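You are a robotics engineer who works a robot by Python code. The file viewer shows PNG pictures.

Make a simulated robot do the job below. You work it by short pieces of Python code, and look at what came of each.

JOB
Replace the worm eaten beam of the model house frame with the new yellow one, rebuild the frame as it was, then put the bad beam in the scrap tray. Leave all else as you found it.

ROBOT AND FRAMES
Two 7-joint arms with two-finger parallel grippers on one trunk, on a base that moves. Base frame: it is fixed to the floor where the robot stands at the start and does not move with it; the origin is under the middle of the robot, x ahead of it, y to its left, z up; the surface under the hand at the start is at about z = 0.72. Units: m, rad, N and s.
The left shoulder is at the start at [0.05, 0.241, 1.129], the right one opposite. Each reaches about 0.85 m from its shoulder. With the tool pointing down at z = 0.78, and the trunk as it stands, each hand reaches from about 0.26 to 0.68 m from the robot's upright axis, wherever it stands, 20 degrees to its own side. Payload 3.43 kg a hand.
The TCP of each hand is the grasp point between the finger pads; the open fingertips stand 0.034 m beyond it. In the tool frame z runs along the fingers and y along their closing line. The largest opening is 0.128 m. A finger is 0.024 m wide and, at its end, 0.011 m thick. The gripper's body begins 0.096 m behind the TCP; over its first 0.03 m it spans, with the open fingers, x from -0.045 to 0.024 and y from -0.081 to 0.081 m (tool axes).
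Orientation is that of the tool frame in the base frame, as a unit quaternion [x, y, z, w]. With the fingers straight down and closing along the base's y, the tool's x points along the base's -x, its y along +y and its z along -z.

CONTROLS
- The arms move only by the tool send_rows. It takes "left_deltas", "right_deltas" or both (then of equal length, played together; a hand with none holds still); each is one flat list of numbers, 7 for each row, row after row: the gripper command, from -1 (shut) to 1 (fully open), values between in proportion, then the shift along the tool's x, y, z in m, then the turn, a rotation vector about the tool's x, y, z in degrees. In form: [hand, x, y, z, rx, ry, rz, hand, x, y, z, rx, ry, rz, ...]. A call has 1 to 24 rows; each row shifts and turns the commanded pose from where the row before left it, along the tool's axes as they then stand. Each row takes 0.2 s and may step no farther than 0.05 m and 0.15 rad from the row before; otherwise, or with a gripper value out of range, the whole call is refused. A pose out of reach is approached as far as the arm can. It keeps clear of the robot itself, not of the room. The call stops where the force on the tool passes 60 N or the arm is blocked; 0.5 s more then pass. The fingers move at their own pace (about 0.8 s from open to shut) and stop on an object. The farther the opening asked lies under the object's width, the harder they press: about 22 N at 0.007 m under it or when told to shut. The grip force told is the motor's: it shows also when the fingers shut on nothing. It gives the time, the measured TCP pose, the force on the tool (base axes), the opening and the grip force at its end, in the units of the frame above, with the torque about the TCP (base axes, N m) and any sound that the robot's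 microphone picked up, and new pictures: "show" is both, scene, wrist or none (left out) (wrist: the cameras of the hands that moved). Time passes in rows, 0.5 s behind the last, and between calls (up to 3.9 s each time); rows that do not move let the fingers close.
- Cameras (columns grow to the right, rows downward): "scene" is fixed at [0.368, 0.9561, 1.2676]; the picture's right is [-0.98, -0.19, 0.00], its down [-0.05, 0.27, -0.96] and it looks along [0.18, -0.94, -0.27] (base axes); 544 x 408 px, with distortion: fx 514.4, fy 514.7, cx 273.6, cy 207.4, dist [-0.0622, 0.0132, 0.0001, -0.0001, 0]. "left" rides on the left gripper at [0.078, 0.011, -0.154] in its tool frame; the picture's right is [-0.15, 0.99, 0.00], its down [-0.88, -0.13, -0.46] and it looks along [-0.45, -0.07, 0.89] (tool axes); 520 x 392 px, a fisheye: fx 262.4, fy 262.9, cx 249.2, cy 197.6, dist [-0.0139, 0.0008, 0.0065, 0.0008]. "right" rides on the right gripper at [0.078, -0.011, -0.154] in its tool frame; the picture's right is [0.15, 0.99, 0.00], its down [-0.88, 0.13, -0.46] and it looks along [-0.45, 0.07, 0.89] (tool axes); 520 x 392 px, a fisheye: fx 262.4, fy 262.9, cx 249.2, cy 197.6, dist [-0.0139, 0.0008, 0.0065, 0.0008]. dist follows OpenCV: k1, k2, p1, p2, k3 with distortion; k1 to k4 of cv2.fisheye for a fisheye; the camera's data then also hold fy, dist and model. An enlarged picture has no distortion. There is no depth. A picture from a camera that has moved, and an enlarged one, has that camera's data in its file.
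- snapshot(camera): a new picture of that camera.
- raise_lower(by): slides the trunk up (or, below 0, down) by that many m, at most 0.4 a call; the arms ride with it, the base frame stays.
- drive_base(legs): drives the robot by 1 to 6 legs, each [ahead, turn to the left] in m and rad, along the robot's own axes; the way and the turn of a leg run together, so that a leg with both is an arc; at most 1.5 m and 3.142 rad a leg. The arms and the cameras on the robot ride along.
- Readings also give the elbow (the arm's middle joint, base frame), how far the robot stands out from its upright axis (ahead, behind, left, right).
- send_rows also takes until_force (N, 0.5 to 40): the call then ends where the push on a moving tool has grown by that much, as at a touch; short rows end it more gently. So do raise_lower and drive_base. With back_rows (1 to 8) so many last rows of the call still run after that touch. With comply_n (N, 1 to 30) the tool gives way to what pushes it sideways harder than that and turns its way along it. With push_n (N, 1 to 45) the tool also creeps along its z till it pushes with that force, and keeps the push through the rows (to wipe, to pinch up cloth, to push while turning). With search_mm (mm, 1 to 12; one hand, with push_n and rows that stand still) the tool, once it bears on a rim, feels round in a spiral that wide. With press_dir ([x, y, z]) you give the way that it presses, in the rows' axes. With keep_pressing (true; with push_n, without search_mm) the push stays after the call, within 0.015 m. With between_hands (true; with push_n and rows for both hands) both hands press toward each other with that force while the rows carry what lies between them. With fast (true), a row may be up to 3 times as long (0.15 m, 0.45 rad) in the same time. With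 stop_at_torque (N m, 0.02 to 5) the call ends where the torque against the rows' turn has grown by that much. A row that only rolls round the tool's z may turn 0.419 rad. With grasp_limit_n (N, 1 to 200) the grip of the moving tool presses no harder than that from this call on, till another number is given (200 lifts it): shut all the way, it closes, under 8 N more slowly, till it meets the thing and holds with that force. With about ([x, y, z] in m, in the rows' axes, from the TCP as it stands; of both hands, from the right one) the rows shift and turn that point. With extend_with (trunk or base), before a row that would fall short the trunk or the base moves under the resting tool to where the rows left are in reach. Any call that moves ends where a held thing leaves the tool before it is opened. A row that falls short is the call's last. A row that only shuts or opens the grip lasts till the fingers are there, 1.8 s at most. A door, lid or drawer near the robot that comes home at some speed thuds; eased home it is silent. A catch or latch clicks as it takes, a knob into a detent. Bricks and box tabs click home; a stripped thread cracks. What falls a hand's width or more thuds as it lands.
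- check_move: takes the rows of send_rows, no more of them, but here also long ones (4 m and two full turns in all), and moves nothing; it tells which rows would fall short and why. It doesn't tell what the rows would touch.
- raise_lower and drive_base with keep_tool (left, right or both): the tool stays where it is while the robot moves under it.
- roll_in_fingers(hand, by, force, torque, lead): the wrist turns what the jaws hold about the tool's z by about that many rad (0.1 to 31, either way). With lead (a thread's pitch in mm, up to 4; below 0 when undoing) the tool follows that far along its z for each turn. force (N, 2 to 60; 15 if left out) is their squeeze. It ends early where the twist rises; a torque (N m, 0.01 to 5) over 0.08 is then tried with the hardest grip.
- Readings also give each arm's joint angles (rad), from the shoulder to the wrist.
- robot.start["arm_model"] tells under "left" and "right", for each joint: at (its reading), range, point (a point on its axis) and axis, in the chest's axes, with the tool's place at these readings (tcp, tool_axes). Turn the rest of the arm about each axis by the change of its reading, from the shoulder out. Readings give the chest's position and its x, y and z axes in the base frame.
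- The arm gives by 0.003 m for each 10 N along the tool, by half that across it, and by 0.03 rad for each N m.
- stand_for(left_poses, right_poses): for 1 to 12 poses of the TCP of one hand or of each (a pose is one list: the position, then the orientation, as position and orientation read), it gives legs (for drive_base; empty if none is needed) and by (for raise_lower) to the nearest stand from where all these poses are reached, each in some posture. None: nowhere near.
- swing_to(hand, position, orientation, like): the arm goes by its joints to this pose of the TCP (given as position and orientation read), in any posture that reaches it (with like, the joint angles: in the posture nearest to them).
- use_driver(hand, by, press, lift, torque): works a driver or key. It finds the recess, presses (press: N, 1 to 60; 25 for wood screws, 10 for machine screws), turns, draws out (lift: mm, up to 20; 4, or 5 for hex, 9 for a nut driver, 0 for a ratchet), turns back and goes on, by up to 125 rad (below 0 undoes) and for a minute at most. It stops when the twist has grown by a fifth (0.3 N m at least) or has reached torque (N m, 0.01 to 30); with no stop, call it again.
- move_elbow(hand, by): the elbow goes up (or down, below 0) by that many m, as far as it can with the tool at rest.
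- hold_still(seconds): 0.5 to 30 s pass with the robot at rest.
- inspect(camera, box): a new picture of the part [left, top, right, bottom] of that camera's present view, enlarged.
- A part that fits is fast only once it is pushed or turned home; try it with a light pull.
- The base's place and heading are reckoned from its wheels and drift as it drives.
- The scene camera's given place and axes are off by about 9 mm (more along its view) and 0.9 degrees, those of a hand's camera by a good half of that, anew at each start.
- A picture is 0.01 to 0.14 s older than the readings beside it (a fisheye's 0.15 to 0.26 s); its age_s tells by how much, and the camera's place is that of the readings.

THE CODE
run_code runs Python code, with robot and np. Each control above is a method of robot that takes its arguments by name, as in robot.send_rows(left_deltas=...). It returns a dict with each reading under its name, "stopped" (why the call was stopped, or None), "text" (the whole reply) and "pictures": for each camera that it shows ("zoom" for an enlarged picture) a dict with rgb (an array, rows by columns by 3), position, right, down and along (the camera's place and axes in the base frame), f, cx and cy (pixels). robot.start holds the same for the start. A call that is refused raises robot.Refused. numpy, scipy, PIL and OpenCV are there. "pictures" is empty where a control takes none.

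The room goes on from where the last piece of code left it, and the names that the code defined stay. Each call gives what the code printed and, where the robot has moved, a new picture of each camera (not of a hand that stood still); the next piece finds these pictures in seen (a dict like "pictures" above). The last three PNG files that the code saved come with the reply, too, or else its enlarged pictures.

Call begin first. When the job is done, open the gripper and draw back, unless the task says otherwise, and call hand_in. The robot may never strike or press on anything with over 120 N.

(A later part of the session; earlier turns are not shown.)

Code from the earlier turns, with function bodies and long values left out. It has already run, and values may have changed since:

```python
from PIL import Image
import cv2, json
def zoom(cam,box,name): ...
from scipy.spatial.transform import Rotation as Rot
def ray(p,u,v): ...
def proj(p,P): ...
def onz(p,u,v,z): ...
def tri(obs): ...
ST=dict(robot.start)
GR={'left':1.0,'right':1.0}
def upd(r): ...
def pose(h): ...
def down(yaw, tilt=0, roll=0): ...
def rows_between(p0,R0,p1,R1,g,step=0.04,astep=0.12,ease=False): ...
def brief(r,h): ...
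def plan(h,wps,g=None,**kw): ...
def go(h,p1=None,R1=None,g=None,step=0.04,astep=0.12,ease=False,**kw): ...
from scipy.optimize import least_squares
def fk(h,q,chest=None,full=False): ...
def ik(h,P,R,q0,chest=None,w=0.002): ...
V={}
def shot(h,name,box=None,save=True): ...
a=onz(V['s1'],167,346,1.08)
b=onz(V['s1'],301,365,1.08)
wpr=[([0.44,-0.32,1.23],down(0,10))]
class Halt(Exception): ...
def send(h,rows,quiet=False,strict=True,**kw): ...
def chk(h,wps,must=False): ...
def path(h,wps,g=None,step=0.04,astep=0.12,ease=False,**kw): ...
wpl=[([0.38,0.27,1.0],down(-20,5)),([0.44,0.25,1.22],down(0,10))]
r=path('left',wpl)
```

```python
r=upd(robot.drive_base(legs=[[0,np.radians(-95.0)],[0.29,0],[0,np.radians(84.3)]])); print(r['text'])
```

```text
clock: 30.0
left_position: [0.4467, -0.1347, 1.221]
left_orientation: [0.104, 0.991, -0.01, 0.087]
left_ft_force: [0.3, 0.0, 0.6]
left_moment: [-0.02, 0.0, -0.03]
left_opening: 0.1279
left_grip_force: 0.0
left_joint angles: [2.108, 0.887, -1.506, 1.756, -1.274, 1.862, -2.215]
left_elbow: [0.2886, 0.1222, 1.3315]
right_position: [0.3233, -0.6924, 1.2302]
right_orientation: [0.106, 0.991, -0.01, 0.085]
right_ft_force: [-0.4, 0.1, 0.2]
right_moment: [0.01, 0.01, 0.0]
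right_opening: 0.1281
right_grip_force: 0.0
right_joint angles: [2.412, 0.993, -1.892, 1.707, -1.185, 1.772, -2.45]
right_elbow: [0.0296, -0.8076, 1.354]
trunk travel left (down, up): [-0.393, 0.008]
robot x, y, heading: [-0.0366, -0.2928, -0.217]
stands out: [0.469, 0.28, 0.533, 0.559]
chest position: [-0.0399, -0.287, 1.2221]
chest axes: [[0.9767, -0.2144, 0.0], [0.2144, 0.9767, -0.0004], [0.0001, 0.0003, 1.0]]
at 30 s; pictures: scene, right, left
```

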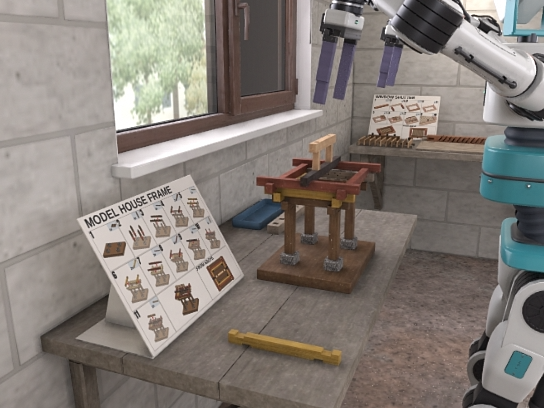

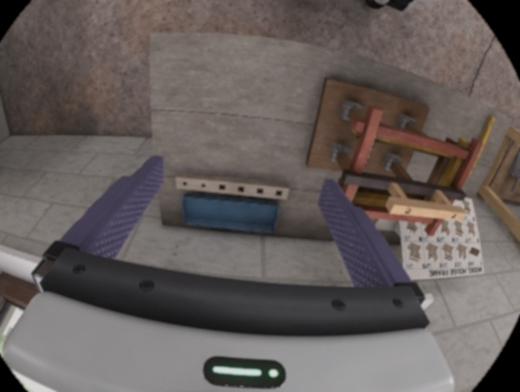

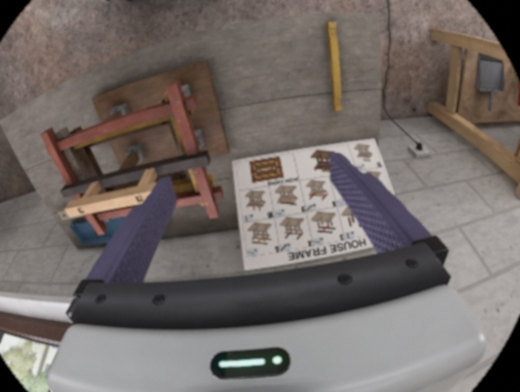

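```python
x0,y0,hd=ST['robot x, y, heading']
def torob(P):
    x0,y0,hd=ST['robot x, y, heading']
    return Rot.from_euler('z',-hd).apply(np.array(P)-[x0,y0,0])
Lp=seen['left']; Rp=seen['right']
print(torob(onz(Lp,375,10,0.72)),torob(onz(Lp,200,45,0.72)),torob(onz(Rp,152,35,0.72)),torob(onz(Rp,330,53,0.72)))
print(torob(onz(Rp,410,210,1.08)),torob(onz(Rp,454,214,1.08)), torob(onz(Lp,82,211,1.08)),torob(onz(Lp,138,198,1.08)))
print(torob(onz(Rp,327,79,0.745)),torob(onz(Rp,428,107,0.745)))
```

```text
[0.2973 0.6003 0.72  ] [0.3568 0.1665 0.72  ] [ 0.3648 -0.5773  0.72  ] [ 0.3521 -0.1423  0.72  ]
[ 0.5274 -0.0414  1.08  ] [0.5206 0.0696 1.08  ] [ 0.5299 -0.022   1.08  ] [0.5212 0.0919 1.08  ]
[ 0.4161 -0.1414  0.745 ] [0.4031 0.1696 0.745 ]
at 30 s; pictures: none, as the robot has not moved
```

```python
r=upd(robot.drive_base(legs=[[0,np.radians(3.0)],[0.085,0]])); print(r['stopped'],r['robot x, y, heading'],r['chest position'],r['chest axes'])
def chestR(): return Rot.from_matrix(np.array(ST['chest axes']).T)
_fk=fk
def fkw(h,q,full=False):
    c=np.array(ST['chest position']); Rc=chestR()
    P,R,pts=_fk(h,q,[0,0,0],True)
    return (Rc.apply(P)+c,Rc*R,Rc.apply(pts)+c) if full else (Rc.apply(P)+c,Rc*R)
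def ikw(h,P,R,q0=None):
    c=np.array(ST['chest position']); Rc=chestR()
    return ik(h,Rc.inv().apply(np.array(P)-c),Rc.inv()*R,np.array(ST[h+'_joint angles']) if q0 is None else q0,chest=[0,0,0])
print(fkw('right',ST['right_joint angles'])[0],ST['right_position'])
```

```text
None [0.0445, -0.3018, -0.16] [0.043, -0.3006, 1.2223] [[0.9868, -0.162, -0.0007], [0.162, 0.9868, 0.0001], [0.0007, -0.0002, 1.0]]
[ 0.4254 -0.6861  1.2291] [0.4253, -0.6863, 1.2283]
at 32 s; pictures: scene, right, left
```

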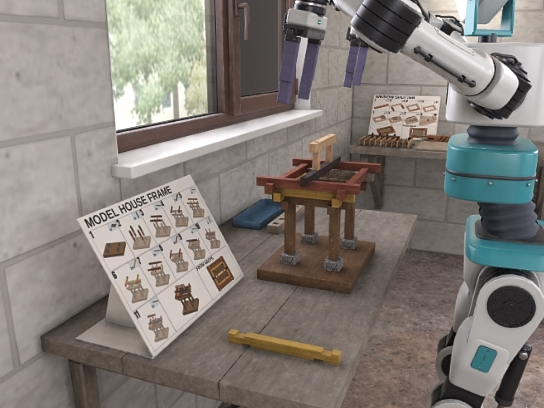

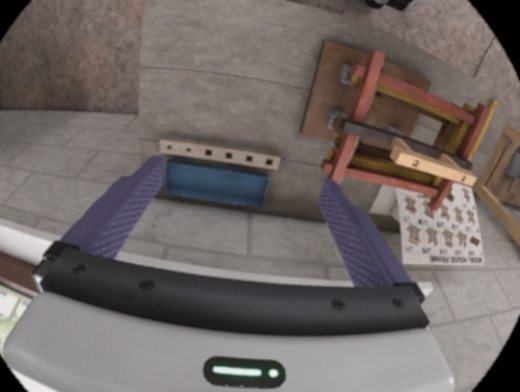

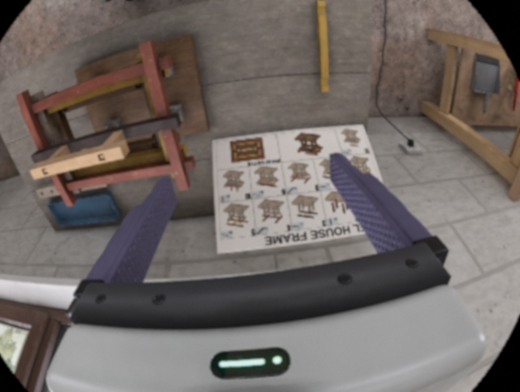

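```python
import time
Rp=seen['right']
a=onz(Rp,415,163,1.08); b=onz(Rp,464,178,1.08); print(a,b)
FC=np.array([0.486,-0.375,0.]); FY=-10.8
def W(u,v,z): return FC+Rot.from_euler('z',FY,degrees=True).apply([u,v,z])
def UV(P): return Rot.from_euler('z',-FY,degrees=True).apply(np.array(P)-FC)
def D(yaw=0,tilt=0,roll=0): return down(FY+yaw,tilt,roll)
def boxfor(h,pts,margin=8):
    p=robot.snapshot(camera=h)['pictures'][h]
    uv=proj(p,pts); H,Wd=p['rgb'].shape[:2]
    lo=np.maximum(uv.min(0)-margin,0); hi=np.minimum(uv.max(0)+margin,[Wd-1,H-1])
    return [int(lo[0]),int(lo[1]),int(np.ceil(hi[0])),int(np.ceil(hi[1]))]
def look(h,name,pts,margin=8,save=True):
    return shot(h,name,boxfor(h,pts,margin),save)
path('left',[(W(0.0,0.42,1.2),D(0,5))])
r=path('right',[(W(-0.02,-0.02,1.17),D(0,0))]); print(r['right_joint angles'])
robot.hold_still(seconds=0.6)
look('right','c1a',[W(u,v,1.0) for u in(-.15,.15) for v in(-.17,0.0)])
look('right','c1b',[W(u,v,1.0) for u in(-.15,.15) for v in(0,0.17)])
look('right','c1c',[W(u,v,1.08) for u in(-.03,.03) for v in(-.1,0.1)])
```

```text
[ 0.476  -0.4558  1.08  ] [ 0.4965 -0.3387  1.08  ]
left p [0.5655 0.0349 1.2003] ypr [-10.79  -4.73  -0.13] F [0.3, -0.4, -0.3] M [0.0, 0.03, 0.01] op 0.1279 gf 0.2 stop None t 33.3
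right p [ 0.464  -0.3878  1.1722] ypr [-10.78   0.01   0.11] F [0.9, -0.4, 0.0] M [0.03, 0.02, 0.03] op 0.1281 gf 0.0 stop None t 35.6
[2.204, 0.225, -1.806, 1.485, -0.953, 1.562, -1.936]
at 36 s; pictures: scene, right, left, c1a.png, c1b.png, c1c.png
```

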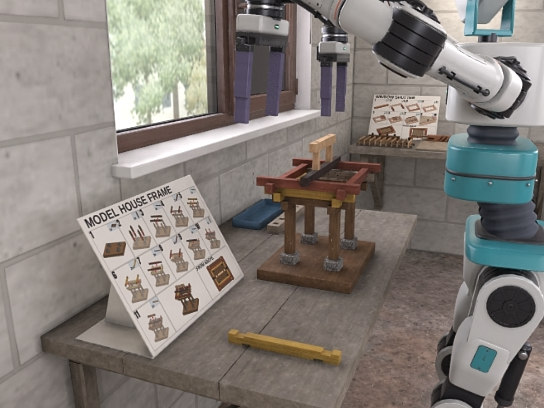

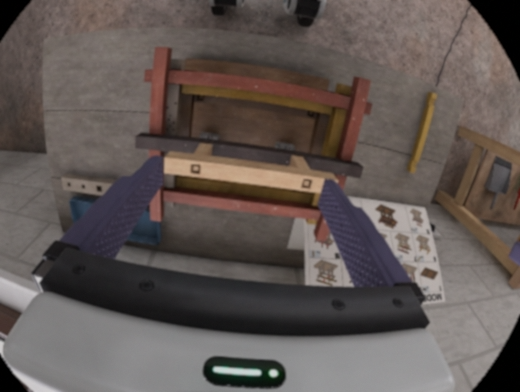

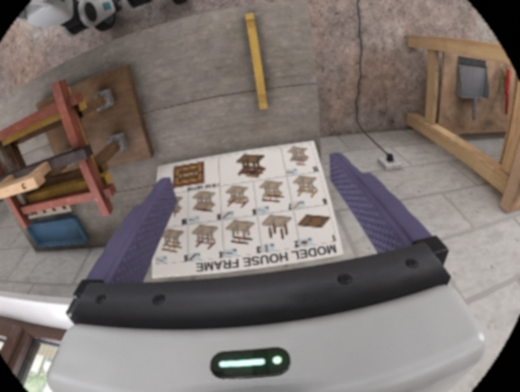

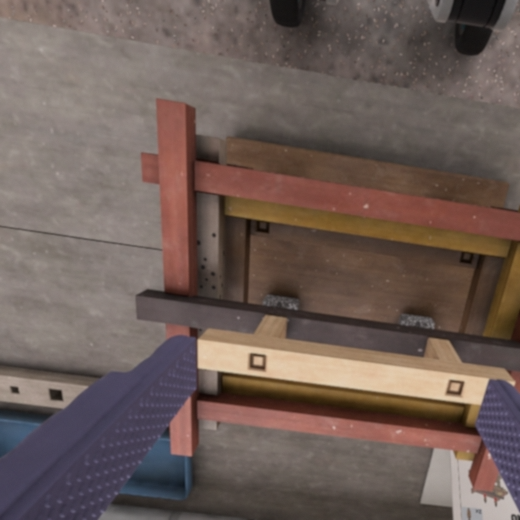

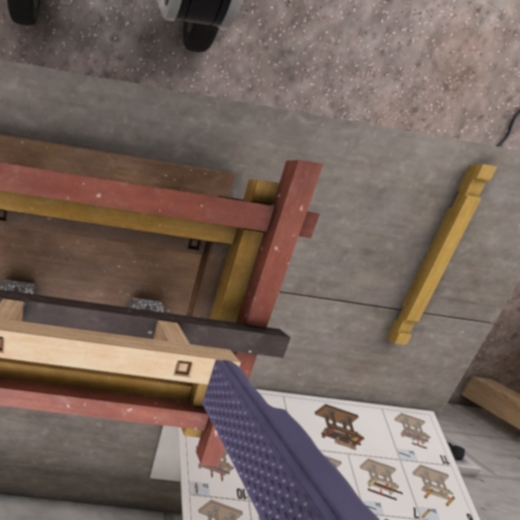

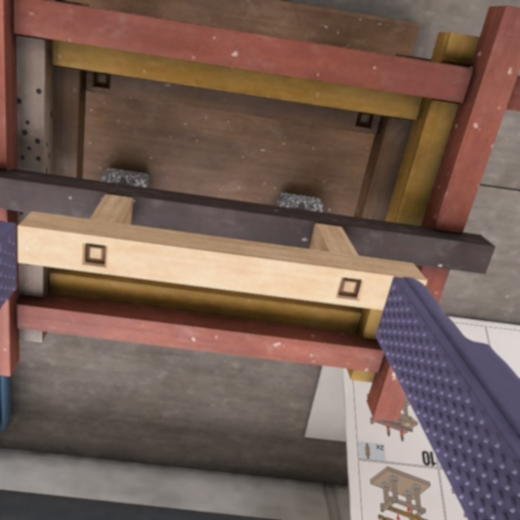

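```python
def survey(h,tag,pos,R,quads):
    r=path(h,[(pos,R)],quiet=True); upd(robot.hold_still(seconds=0.6)); print(tag,np.round(ST[h+'_joint angles'],2))
    for i,pts in enumerate(quads): look(h,tag+'abcd'[i],pts,4)
QL=[W(u,v,1.0) for u in(-.13,.13) for v in(0.03,0.16)]
QR=[W(u,v,1.0) for u in(-.13,.13) for v in(-.16,-0.03)]
QT=[W(u,v,1.06) for u in(-.03,.03) for v in(-.08,0.08)]
survey('right','c2',W(0,0.04,1.17),D(-90),[QL,QT])
survey('right','c3',W(0,-0.14,1.17),D(-90),[QR,QT])
```

```text
c2 [ 2.33 -0.04 -2.07  1.24 -0.69  1.45 -0.53]
c3 [ 2.45  0.45 -2.19  1.64 -0.81  1.43 -0.67]
at 42 s; pictures: scene, right, c2b.png, c3a.png, c3b.png
```

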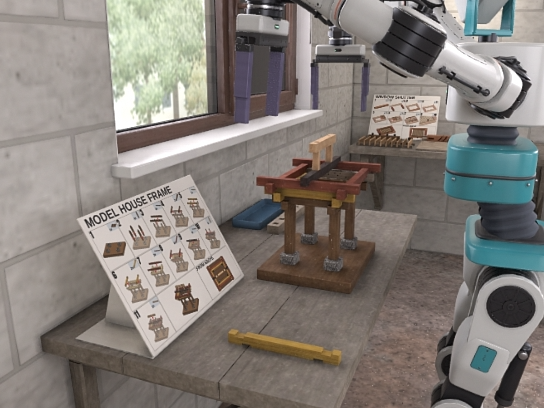

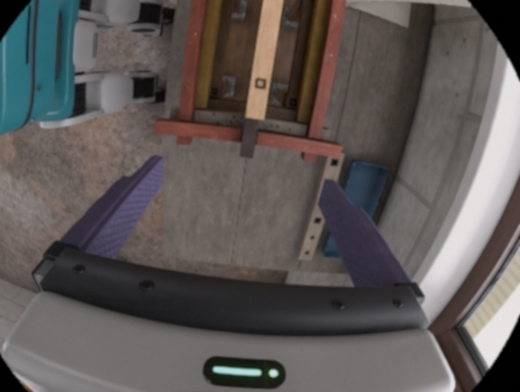

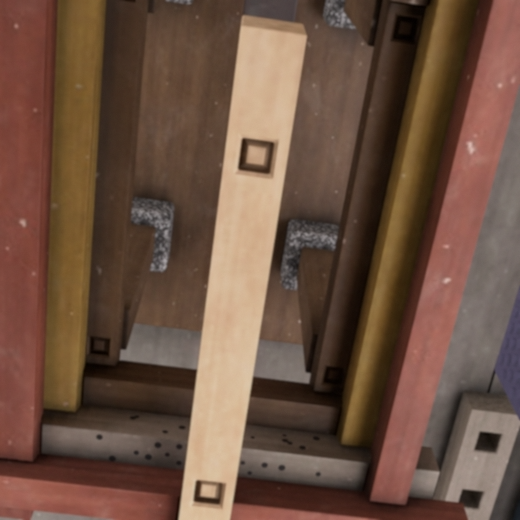

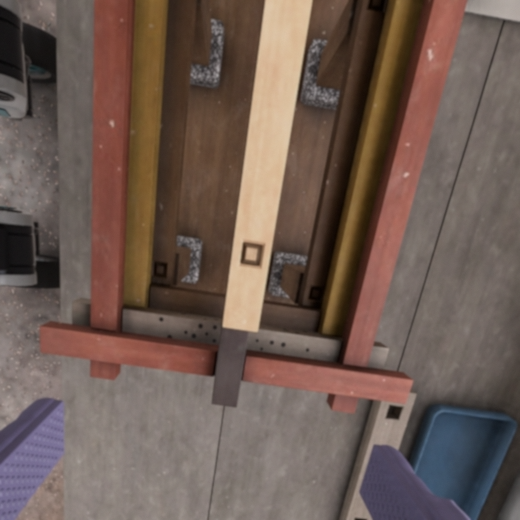

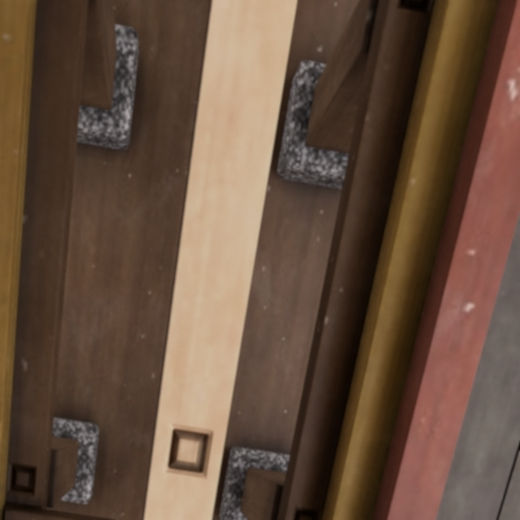

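```python
survey('right','c4',W(0.0,-0.04,1.17),D(-175),[QL,QR,QT])
```

```text
c4 [ 2.46  0.13 -2.23  1.45 -0.61  1.36  0.83]
at 46 s; pictures: scene, right, c4a.png, c4b.png, c4c.png
```

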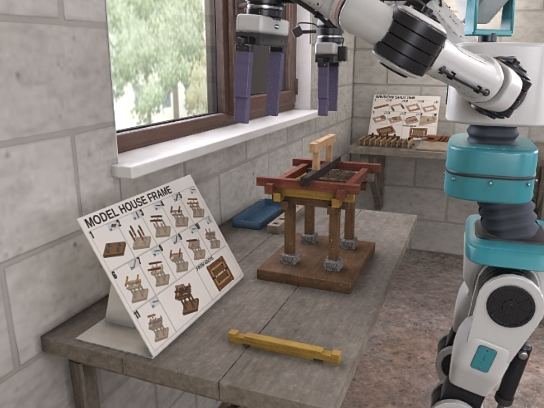

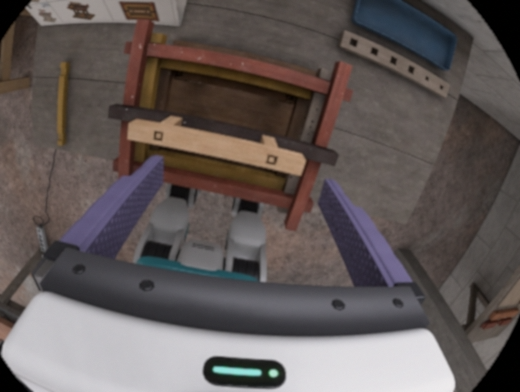

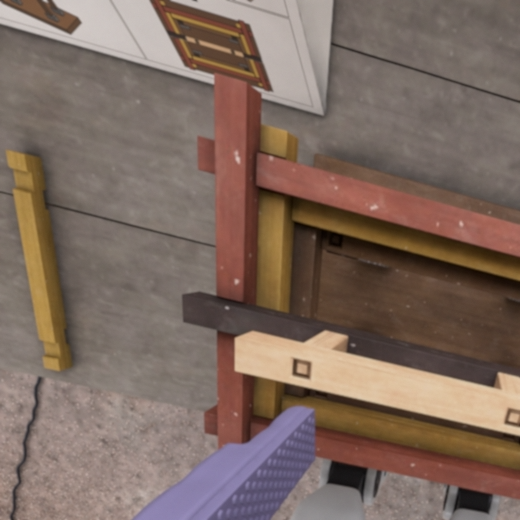

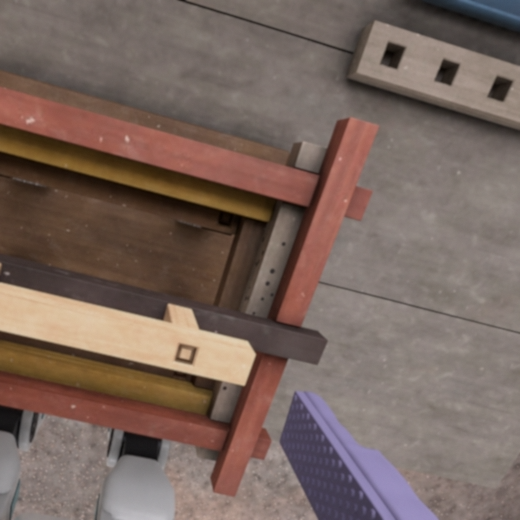

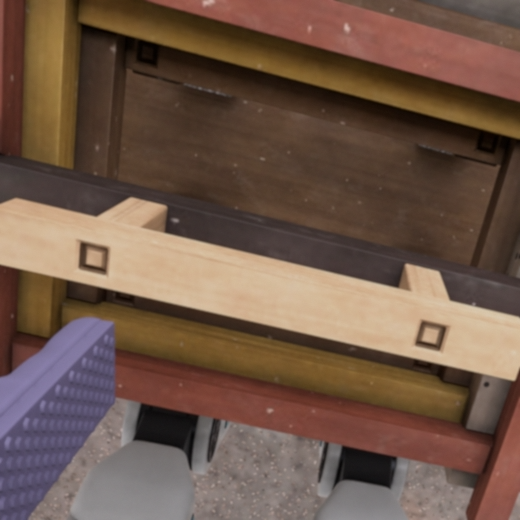

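```python
survey('right','c5',W(0.0,-0.10,1.17),D(-262),[QL,QR,QT])
```

```text
c5 [ 2.46  0.32 -2.21  1.59 -0.74  1.37  2.36]
at 49 s; pictures: scene, right, c5a.png, c5b.png, c5c.png
```

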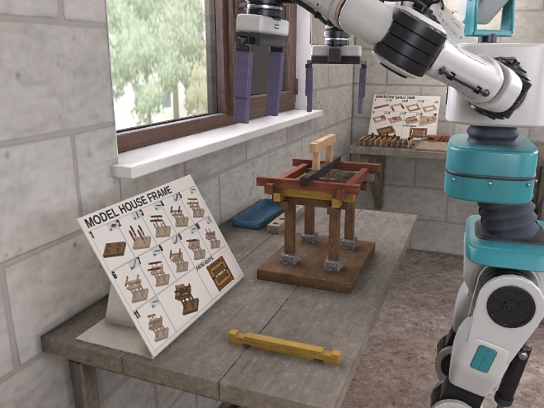

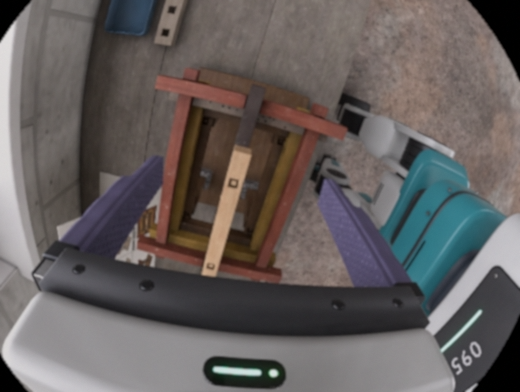

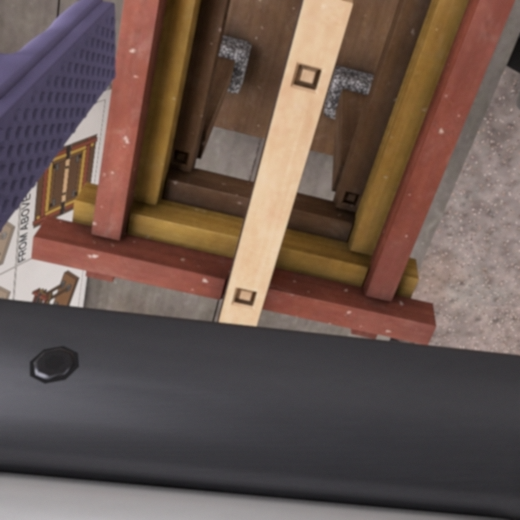

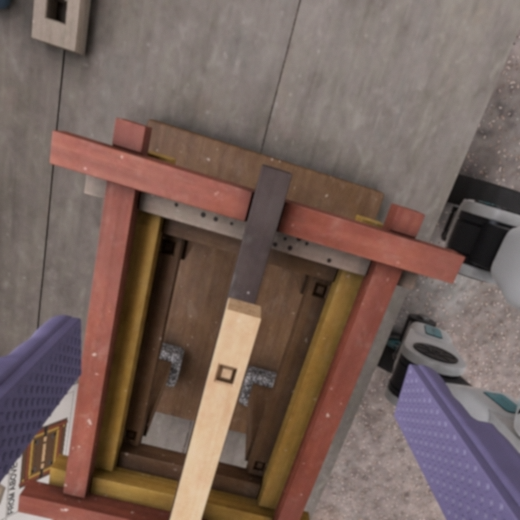

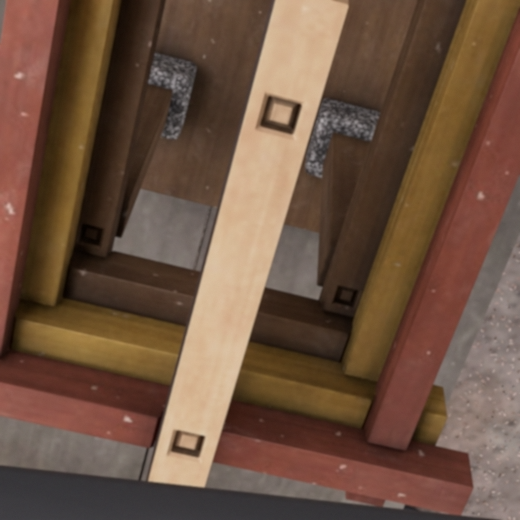

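```python
HE={'left':np.zeros(6),'right':np.zeros(6)}   # camera correction, in tool axes: shift, rotvec
def corr(p,he=None):
    if p['cam']=='scene': return p
    he=HE[p['cam']] if he is None else he
    q=dict(p); Rt=p['tR']
    dR=Rt*Rot.from_rotvec(he[3:6])*Rt.inv()
    q['position']=np.array(p['position'])+Rt.apply(he[:3])
    M=dR.apply(np.array([p['right'],p['down'],p['along']]))
    q['right'],q['down'],q['along']=M
    return q
obs={
'T1':{'c1a':(257.5,361),'c1c':(94.5,254),'c2b':(208.5,492),'c3a':(252,254),'c3b':(190,451.5),'c4b':(186,354),'c4c':(430.5,334.5),'c5a':(307,76),'c5b':(226,374),'c5c':(280.5,114.5)},
'T2':{'c1a':(455,387.5),'c1b':(183,367.5),'c1c':(350,287.5),'c2b':(257,156),'c4a':(302,368.5),'c4c':(93.5,257.5),'c5a':(245,296.5),'c5c':(187.5,442.5)},
'R1no':{'c1a':(157,99),'c3a':(40,352),'c4b':(236,496),'c5b':(463,255)},
'R1fo':{'c1a':(171,455),'c3a':(409,404),'c4b':(378,124),'c5b':(54,131)},
'R1fi':{'c1a':(192,457),'c4b':(349,118),'c5b':(50,162)},
'R2no':{'c1b':(322,163),'c5a':(436,340)},
'R2fo':{'c4a':(215,74),'c5a':(33,253)},
'K1n':{'c1a':(136,295),'c3a':(212,403),'c4b':(319,366),'c5b':(292,174)},
'K1f':{'c1a':(138,319),'c3a':(236,406),'c4b':(328,341),'c5b':(263,166)},
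'K2n':{'c1b':(291,337),'c4a':(183,321)},
'K2f':{'c1b':(284,357),'c4a':(183,296)},
'P1n':{'c1a':(263,226),'c2b':(100,346),'c3a':(160,270),'c5b':(318,289)},
'P1f':{'c2b':(332,375),'c3a':(315,293),'c4b':(227,219),'c4c':(487,142),'c5b':(169,247)},
}
names=list(obs)
def ba(obs,h='right'):
    names=list(obs)
    X0=np.array([tri([(corr(V[k]),*uv) for k,uv in obs[n].items()])[0] for n in names])
    def f(x):
        he=x[:6]; X=x[6:].reshape(-1,3); res=[]; cs={}
        for i,n in enumerate(names):
            for k,uv in obs[n].items():
                if k not in cs: cs[k]=corr(V[k],he if V[k]['cam']==h else None)
                res+=list(proj(cs[k],X[i])[0]-uv)
        return np.concatenate([res,he[:3]/0.006,he[3:]/0.01])
    s=least_squares(f,np.concatenate([HE[h],X0.ravel()]),loss='soft_l1',x_scale=0.01)
    print('rms0',np.sqrt(np.mean(f(np.concatenate([HE[h],X0.ravel()]))[:-6]**2)),'rms',np.sqrt(np.mean(s.fun[:-6]**2)),'he',s.x[:3],np.degrees(s.x[3:6]))
    return s.x[:6],dict(zip(names,s.x[6:].reshape(-1,3))),s
he,X,s=ba(obs); HE['right']=he
for n in X: print(n,X[n],UV(X[n]))
print(np.round(s.fun[:-6].reshape(-1,2),1).tolist())
print({k:round(V[k]['f']) for k in V})
```

```text
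rms0 7.1993916824919655 rms 1.4387677408247563 he [ 0.004   0.004  -0.0024] [-0.1472  0.2539  0.3152]
T1 [ 0.4745 -0.4419  1.0704] [ 0.0012 -0.0678  1.0704]
T2 [ 0.4971 -0.3234  1.0715] [0.0013 0.0528 1.0715]
R1no [ 0.3296 -0.5003  0.9839] [-0.1302 -0.1524  0.9839]
R1fo [ 0.5874 -0.5494  0.9851] [ 0.1323 -0.1524  0.9851]
R1fi [ 0.5901 -0.5317  0.9858] [ 0.1316 -0.1344  0.9858]
R2no [ 0.3819 -0.2116  0.977 ] [-0.1329  0.141   0.977 ]
R2fo [ 0.6442 -0.2586  0.9729] [0.1336 0.144  0.9729]
K1n [ 0.4465 -0.5393  0.9966] [-0.008  -0.1688  0.9966]
K1f [ 0.4636 -0.5419  0.997 ] [ 0.0093 -0.1682  0.997 ]
K2n [ 0.5072 -0.2222  0.9996] [-0.0078  0.154   0.9996]
K2f [ 0.5231 -0.2268  1.0017] [0.0087 0.1526 1.0017]
P1n [ 0.411  -0.4554  0.9253] [-0.0586 -0.093   0.9253]
P1f [ 0.5283 -0.4776  0.9256] [ 0.0607 -0.0928  0.9256]
[[-0.4, -0.2], [-0.1, -0.8], [0.3, -1.4], [-0.1, 0.6], [-0.7, 0.5], [1.6, -1.4], [2.8, -0.9], [0.1, 1.8], [0.3, 0.9], [-0.3, 1.6], [-0.5, -0.3], [-0.3, 0.0], [-1.1, -0.3], [-0.6, -1.1], [0.8, -0.6], [2.1, -0.9], [-0.0, 2.7], [-0.1, 4.7], [-0.7, -0.8], [1.7, 0.6], [-0.5, -1.3], [0.2, 1.9], [0.1, -1.6], [-3.3, -0.2], [1.9, -0.4], [-0.9, 0.9], [-0.4, -1.5], [1.7, -1.6], [0.8, 2.9], [-0.6, -3.8], [-6.9, 0.5], [0.8, -1.4], [3.3, 1.0], [-1.0, -0.8], [-0.2, 1.3], [-0.4, -2.8], [-0.2, 1.1], [-0.7, -1.0], [0.1, 0.9], [-0.0, -1.9], [0.0, 1.4], [-0.1, -0.0], [-0.1, 0.0], [-0.9, -0.2], [-0.6, 0.0], [-1.1, 0.0], [0.0, -0.6], [1.2, 0.8], [1.0, 2.0], [0.3, -0.7], [-0.0, 1.0], [-0.6, -0.2], [1.8, 0.4], [0.1, 1.3]]
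{'s1': 306, 'u1': 174, 'c1a': 458, 'c1b': 436, 'c1c': 591, 'c2a': 468, 'c2b': 882, 'c3a': 485, 'c3b': 880, 'c4a': 466, 'c4b': 517, 'c4c': 739, 'c5a': 680, 'c5b': 514, 'c5c': 1017}
at 49 s; pictures: none, as the robot has not moved
```

```python
from scipy.ndimage import map_coordinates, gaussian_filter
FC=(X['T1']+X['T2'])/2; FC[2]=0; d=X['T2']-X['T1']; FY=-np.degrees(np.arctan2(d[0],d[1])); print(FC,FY)
# box: dict(c=centre(base frame), R=Rotation, s=size (L,w,h))
def mkbox(u,v,top,L,w,h,along,dy=0,pitch=0,roll=0):
    R=Rot.from_euler('z',FY+(90 if along=='v' else 0)+dy,degrees=True)*Rot.from_euler('YX',[pitch,roll],degrees=True)
    return dict(c=W(u,v,top)-R.apply([0,0,h/2]),R=R,s=np.array([L,w,h]))
EDG=[(a,s1,s2) for a in range(3) for s1 in(-1,1) for s2 in(-1,1)]
def edge_pts(b,ds=0.006):
    out=[];dirs=[]
    for a,s1,s2 in EDG:
        n=max(2,int(b['s'][a]/ds)); t=np.linspace(-1,1,n+2)[1:-1]
        P=np.zeros((n,3)); P[:,a]=t; P[:,(a+1)%3]=s1; P[:,(a+2)%3]=s2
        out.append(P); e=np.zeros((n,3)); e[:,a]=1; dirs.append(e)
    return np.vstack(out),np.vstack(dirs)   # in units of half sizes
def b2w(b,P): return b['c']+b['R'].apply(P*b['s']/2)
def hits(o,Pw,b,shrink=0.0003):
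    Ri=b['R'].inv(); oo=Ri.apply(o-b['c']); dd=Ri.apply(Pw-o); hs=b['s']/2-shrink
    with np.errstate(divide='ignore',invalid='ignore'):
        t1=(-hs-oo)/dd; t2=(hs-oo)/dd
    tn=np.minimum(t1,t2).max(1); tf=np.maximum(t1,t2).min(1)
    return (tn<tf)&(tn<1)&(tf>0)
def handboxes(p,op=None):
    if 'tp' not in p: return []
    op=p.get('op',0.128) if op is None else op
    tp,tR=p['tp'],p['tR']; bs=[]
    for s in(-1,1):
        bs.append(dict(c=tp+tR.apply([0,s*(op/2+0.007),0.0]),R=tR,s=np.array([0.028,0.017,0.072])))
        bs.append(dict(c=tp+tR.apply([0,s*(op/2+0.011),-0.06]),R=tR,s=np.array([0.030,0.026,0.10])))
    bs.append(dict(c=tp+tR.apply([-0.01,0,-0.12]),R=tR,s=np.array([0.076,0.18,0.056])))
    return bs
def visible(p,Pw,boxes):
    o=np.array(p['position']); m=np.ones(len(Pw),bool)
    for b in list(boxes)+handboxes(p): m&=~hits(o,Pw,b)
    uv=proj(p,Pw); H,Wd=p['rgb'].shape[:2]
    m&=(uv[:,0]>4)&(uv[:,0]<Wd-5)&(uv[:,1]>4)&(uv[:,1]<H-5)&((Pw-o)@np.array(p['along'])>0.02)
    return m
def overlay(p,boxes,name,scale=2,occ=(),raw=False):
    q=p if raw else corr(p)
    im=cv2.resize(np.ascontiguousarray(q['rgb']),None,fx=scale,fy=scale,interpolation=cv2.INTER_CUBIC)
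    for b in boxes:
        P,_=edge_pts(b,0.002); Pw=b2w(b,P); m=visible(q,Pw,list(boxes)+list(occ))
        for u,v in proj(q,Pw[m]) if m.any() else []:
            cv2.circle(im,(int(round(((u+.5)*scale-.5)*16)),int(round(((v+.5)*scale-.5)*16))),10,(0,255,0),-1,cv2.LINE_AA,4)
    Image.fromarray(im).save(name)
def model0():
    M={}
    w=0.018;h=0.02
    M['ridge']=[0,0,1.071,0.185,w,h,'v']
    M['kp1']=[0,-0.06,1.051,w,w,0.054,'v']; M['kp2']=[0,0.06,1.051,w,w,0.054,'v']
    M['black']=[0,0,0.997,0.322,w,h,'v']
    M['rc1']=[0,-0.136,0.985,0.263,w,h,'u']; M['rc2']=[0,0.136,0.985,0.263,w,h,'u']
    M['rln']=[-0.095,0,0.973,0.322,w,h,'v']; M['rlf']=[0.095,0,0.973,0.322,w,h,'v']
    M['bad']=[0,-0.12,0.961,0.234,w,h,'u']; M['yc2']=[0,0.12,0.961,0.234,w,h,'u']
    M['yln']=[-0.078,0,0.949,0.29,w,h,'v']; M['ylf']=[0.078,0,0.949,0.29,w,h,'v']
    M['bc1']=[0,-0.104,0.937,0.2,w,h,'u']; M['bc2']=[0,0.104,0.937,0.2,w,h,'u']
    M['bln']=[-0.06,0,0.925,0.255,w,h,'v']; M['blf']=[0.06,0,0.925,0.255,w,h,'v']
    return M
M=model0()
B={k:mkbox(*m) for k,m in M.items()}
overlay(V['c1a'],list(B.values()),'a.png'); overlay(V['c4a'],list(B.values()),'b.png'); overlay(V['c5b'],list(B.values()),'c.png')
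```

```text
[ 0.4858 -0.3826  0.    ] -10.809474330119786
at 49 s; pictures: a.png, b.png, c.png
```

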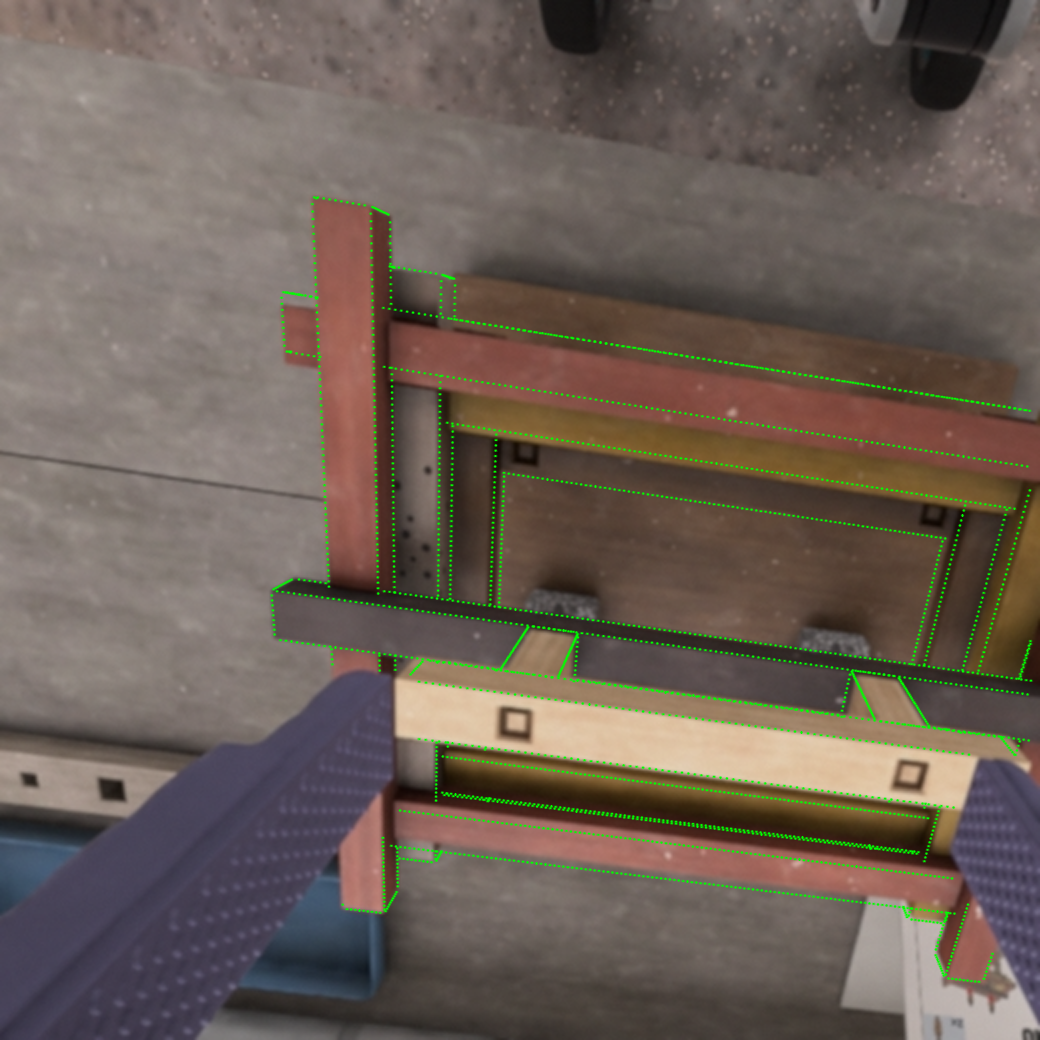

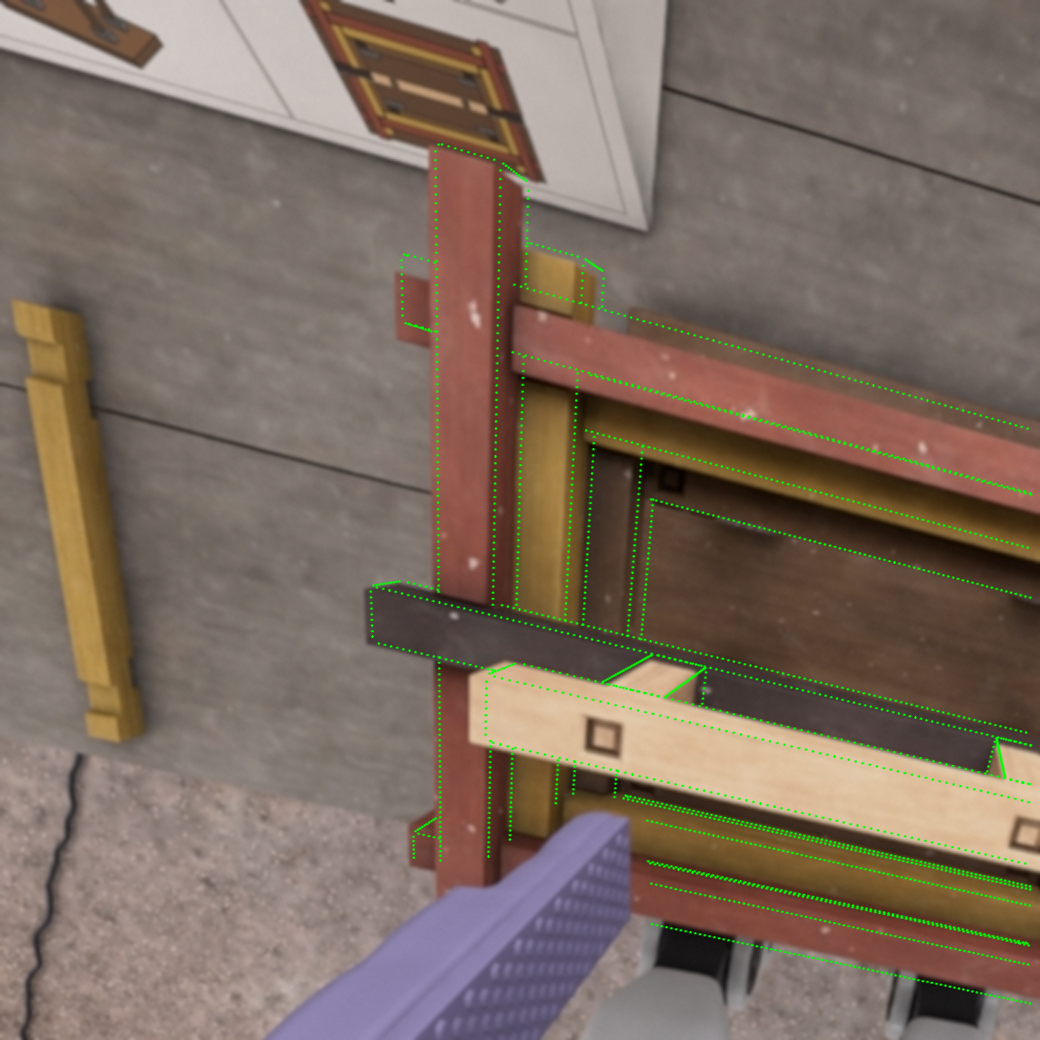

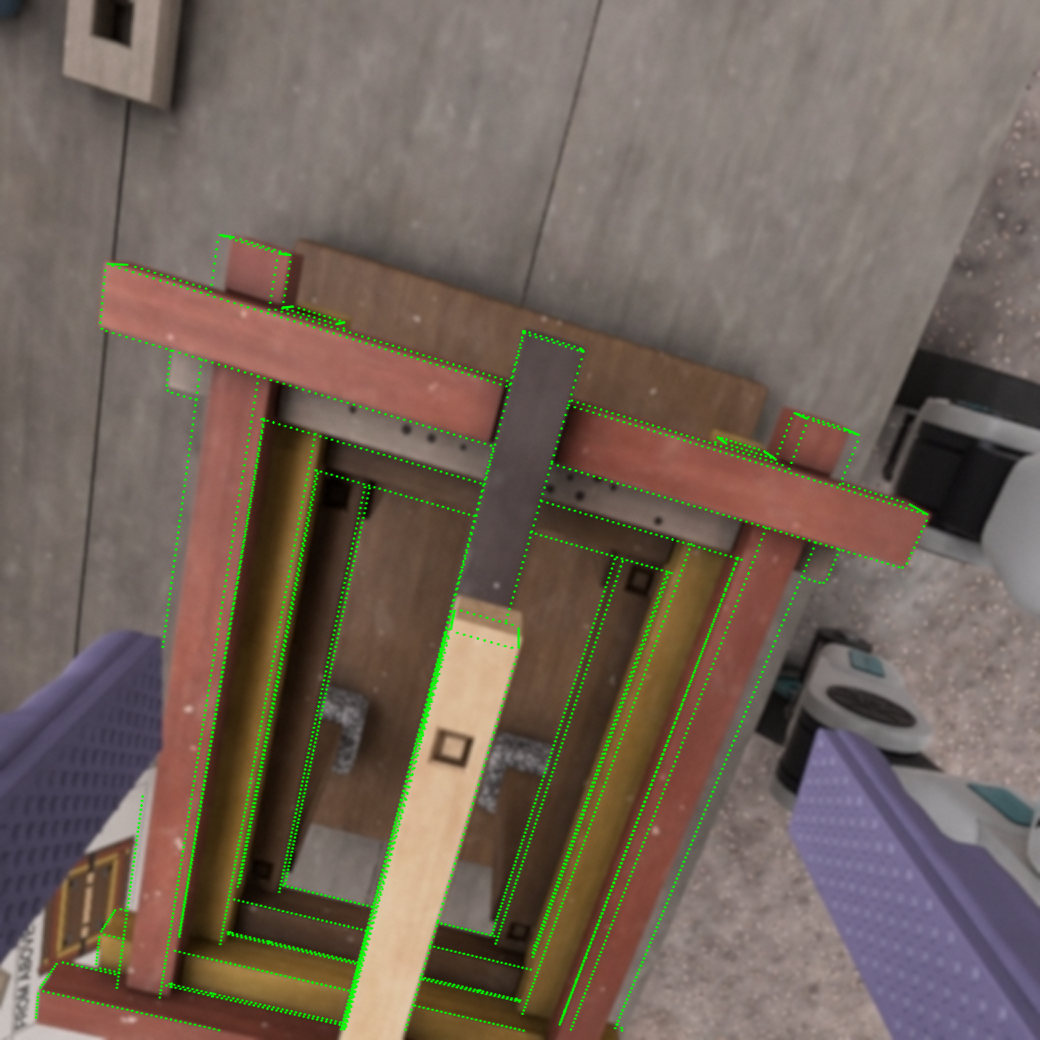

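```python
def prep(p):
    if 'sm' not in p:
        im=np.sqrt(p['rgb'].astype(float)/255)
        p['sm']=np.stack([gaussian_filter(im[...,c],0.8) for c in range(3)],-1)
    return p['sm']
def measure(p0,q,b,boxes,rng_mm,ds=0.005,thr=0.006):
    P,E=edge_pts(b,ds); Pw=b2w(b,P); m=visible(q,Pw,boxes)
    if not m.any(): return None
    P,E,Pw=P[m],E[m],Pw[m]
    uv=proj(q,Pw); t=proj(q,Pw+b['R'].apply(E)*0.001)-uv
    tl=np.linalg.norm(t,axis=1); dep=(Pw-np.array(q['position']))@np.array(q['along']); ppm=q['f']/dep*0.001
    t/=np.maximum(tl,1e-9)[:,None]; n=np.stack([-t[:,1],t[:,0]],1)
    Rr=max(2.0,rng_mm*np.median(ppm)); s=np.arange(-Rr-1,Rr+1.01,0.5)
    sm=prep(p0); prof=0
    for a in(-2,0,2):
        xy=uv[:,None,:]+n[:,None,:]*s[None,:,None]+t[:,None,:]*a
        prof=prof+np.stack([map_coordinates(sm[...,c],[xy[...,1],xy[...,0]],order=1,mode='nearest') for c in range(3)],-1)/3
    g=np.linalg.norm(prof[:,2:]-prof[:,:-2],axis=-1); s=s[1:-1]
    i=np.argmax(g*np.exp(-0.5*(s/(Rr*1.2))**2),1); i=np.clip(i,1,len(s)-2); k=np.arange(len(i))
    for _ in range(2):
        i=np.clip(i+(g[k,i+1]>g[k,i]).astype(int)-(g[k,i-1]>g[k,i]).astype(int),1,len(s)-2)
    a,c,e=g[k,i-1],g[k,i],g[k,i+1]
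    ok=(c>=a)&(c>=e)&(c>thr)&(tl/ppm>0.35)
    off=s[i]+0.5*0.5*(a-e)/np.minimum(a-2*c+e,-1e-9)
    wt=np.minimum(c/0.03,1.0)
    return dict(P=P[ok],n=n[ok],tgt=(uv+n*off[:,None])[ok],w=wt[ok],ppm=ppm[ok])
def edgefit(views,mk,x0,sig,ranges=(3,2,1.2),cam=None,occ=(),only=None,ds=0.005,verbose=True):
    # mk(x)->dict of boxes ; cam(x,name)->camera ; sig: prior sigmas
    x0=np.array(x0,float); x=x0.copy(); sig=np.array(sig,float)
    cam=cam or (lambda x,k: corr(V[k]))
    for rg_ in ranges:
        Bx=mk(x); ms=[]
        for k in views:
            q=cam(x,k)
            for n,b in Bx.items():
                if only and n not in only: continue
                m=measure(V[k],q,b,list(Bx.values())+list(occ),rg_,ds)
                if m is not None and len(m['P']): ms.append((k,n,m))
        def f(z):
            xx=x0+z*sig; Bx=mk(xx); cs={k:cam(xx,k) for k in views}
            res=[((proj(cs[k],b2w(Bx[n],m['P']))-m['tgt'])*m['n']).sum(1)/m['ppm']*m['w']/0.3 for k,n,m in ms]
            return np.concatenate(res)
        z=(x-x0)/sig
        for it in range(4):
            r0=f(z)
            if it==0:
                J=np.stack([(f(z+1e-3*np.eye(len(z))[i])-r0)/1e-3 for i in range(len(z))],1)
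            for _ in range(1):
                w=1/(1+r0**2)*0.1
                H=J.T@(J*w[:,None])+np.eye(len(z)); z=z-np.linalg.solve(H,J.T@(w*r0)+z)
        x=x0+z*sig
    r0=f(z)
    if verbose: print('n',len(r0),'median |res| mm',round(float(np.median(np.abs(r0))*0.3),3))
    return x,np.sqrt(np.diag(np.linalg.inv(H)))*sig
pairs={'rc':('rc1','rc2','u'),'rl':('rln','rlf','v'),'yc':('bad','yc2','u'),'yl':('yln','ylf','v'),'bc':('bc1','bc2','u'),'bl':('bln','blf','v')}
G0=dict(u=0,v=0,yaw=0,w=0.018,h=0.02,top=0.997,step=0.012,rtop=1.071,rL=0.192,rh=0.02,rw=0.018,kL=0.324,kv=0.06,
  rcO=0.136,rcL=0.263,rlO=0.090,rlL=0.324,ycO=0.121,ycL=0.228,ylO=0.075,ylL=0.292,bcO=0.105,bcL=0.2,blO=0.06,blL=0.26)
def model(G):
    M={};w=G['w'];h=G['h']
    M['ridge']=[0,0,G['rtop'],G['rL'],G['rw'],G['rh'],'v']
    for n,s in(('kp1',-1),('kp2',1)): M[n]=[0,s*G['kv'],G['rtop']-G['rh'],w,w,G['rtop']-G['rh']-G['top'],'v']
    M['black']=[0,0,G['top'],G['kL'],w,h,'v']
    for i,(k,(a,b,al)) in enumerate(pairs.items()):
        for n,s in((a,-1),(b,1)):
            o=s*G[k+'O']; M[n]=[0 if al=='u' else o,o if al=='u' else 0,G['top']-(i+1)*G['step'],G[k+'L'],w,h,al]
    c,s=np.cos(np.radians(G['yaw'])),np.sin(np.radians(G['yaw']))
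    for m in M.values():
        m[0],m[1]=G['u']+c*m[0]-s*m[1],G['v']+s*m[0]+c*m[1]; m.append(G['yaw'])
    return M
gk=list(G0); views=[k for k in V if k[0]=='c']
x0=[G0[k] for k in gk]+list(HE['right']); sig=[1.0 if k=='yaw' else 0.003 for k in gk]+[0.003]*3+[0.005]*3
mk=lambda x:{k:mkbox(*m) for k,m in model(dict(zip(gk,x))).items()}
t=time.time()
x,sd=edgefit(views,mk,x0,sig,cam=lambda x,k:corr(V[k],x[-6:]),ds=0.008)
print(time.time()-t)
G=dict(zip(gk,x)); print({k:round(v,4) for k,v in G.items()}); print(x[-6:-3],np.degrees(x[-3:]),sd[-6:])
HE['right']=x[-6:].copy(); B=mk(x)
overlay(V['c1c'],list(B.values()),'a.png'); overlay(V['c4a'],list(B.values()),'b.png'); overlay(V['c5c'],list(B.values()),'c.png')
```

```text
n 6336 median |res| mm 0.255
6.6945271492004395
{'u': np.float64(-0.0001), 'v': np.float64(0.0009), 'yaw': np.float64(-0.1075), 'w': np.float64(0.0183), 'h': np.float64(0.0207), 'top': np.float64(0.9996), 'step': np.float64(0.0123), 'rtop': np.float64(1.0718), 'rL': np.float64(0.1931), 'rh': np.float64(0.0222), 'rw': np.float64(0.0188), 'kL': np.float64(0.3249), 'kv': np.float64(0.0621), 'rcO': np.float64(0.1369), 'rcL': np.float64(0.2644), 'rlO': np.float64(0.0915), 'rlL': np.float64(0.3245), 'ycO': np.float64(0.1218), 'ycL': np.float64(0.2338), 'ylO': np.float64(0.0761), 'ylL': np.float64(0.2936), 'bcO': np.float64(0.1064), 'bcL': np.float64(0.1998), 'blO': np.float64(0.061), 'blL': np.float64(0.2602)}
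[ 0.0079  0.0043 -0.0055] [-0.1552 -0.1854  0.3697] [0.0003 0.0002 0.0017 0.0004 0.0007 0.0003]
at 49 s; pictures: a.png, b.png, c.png
```

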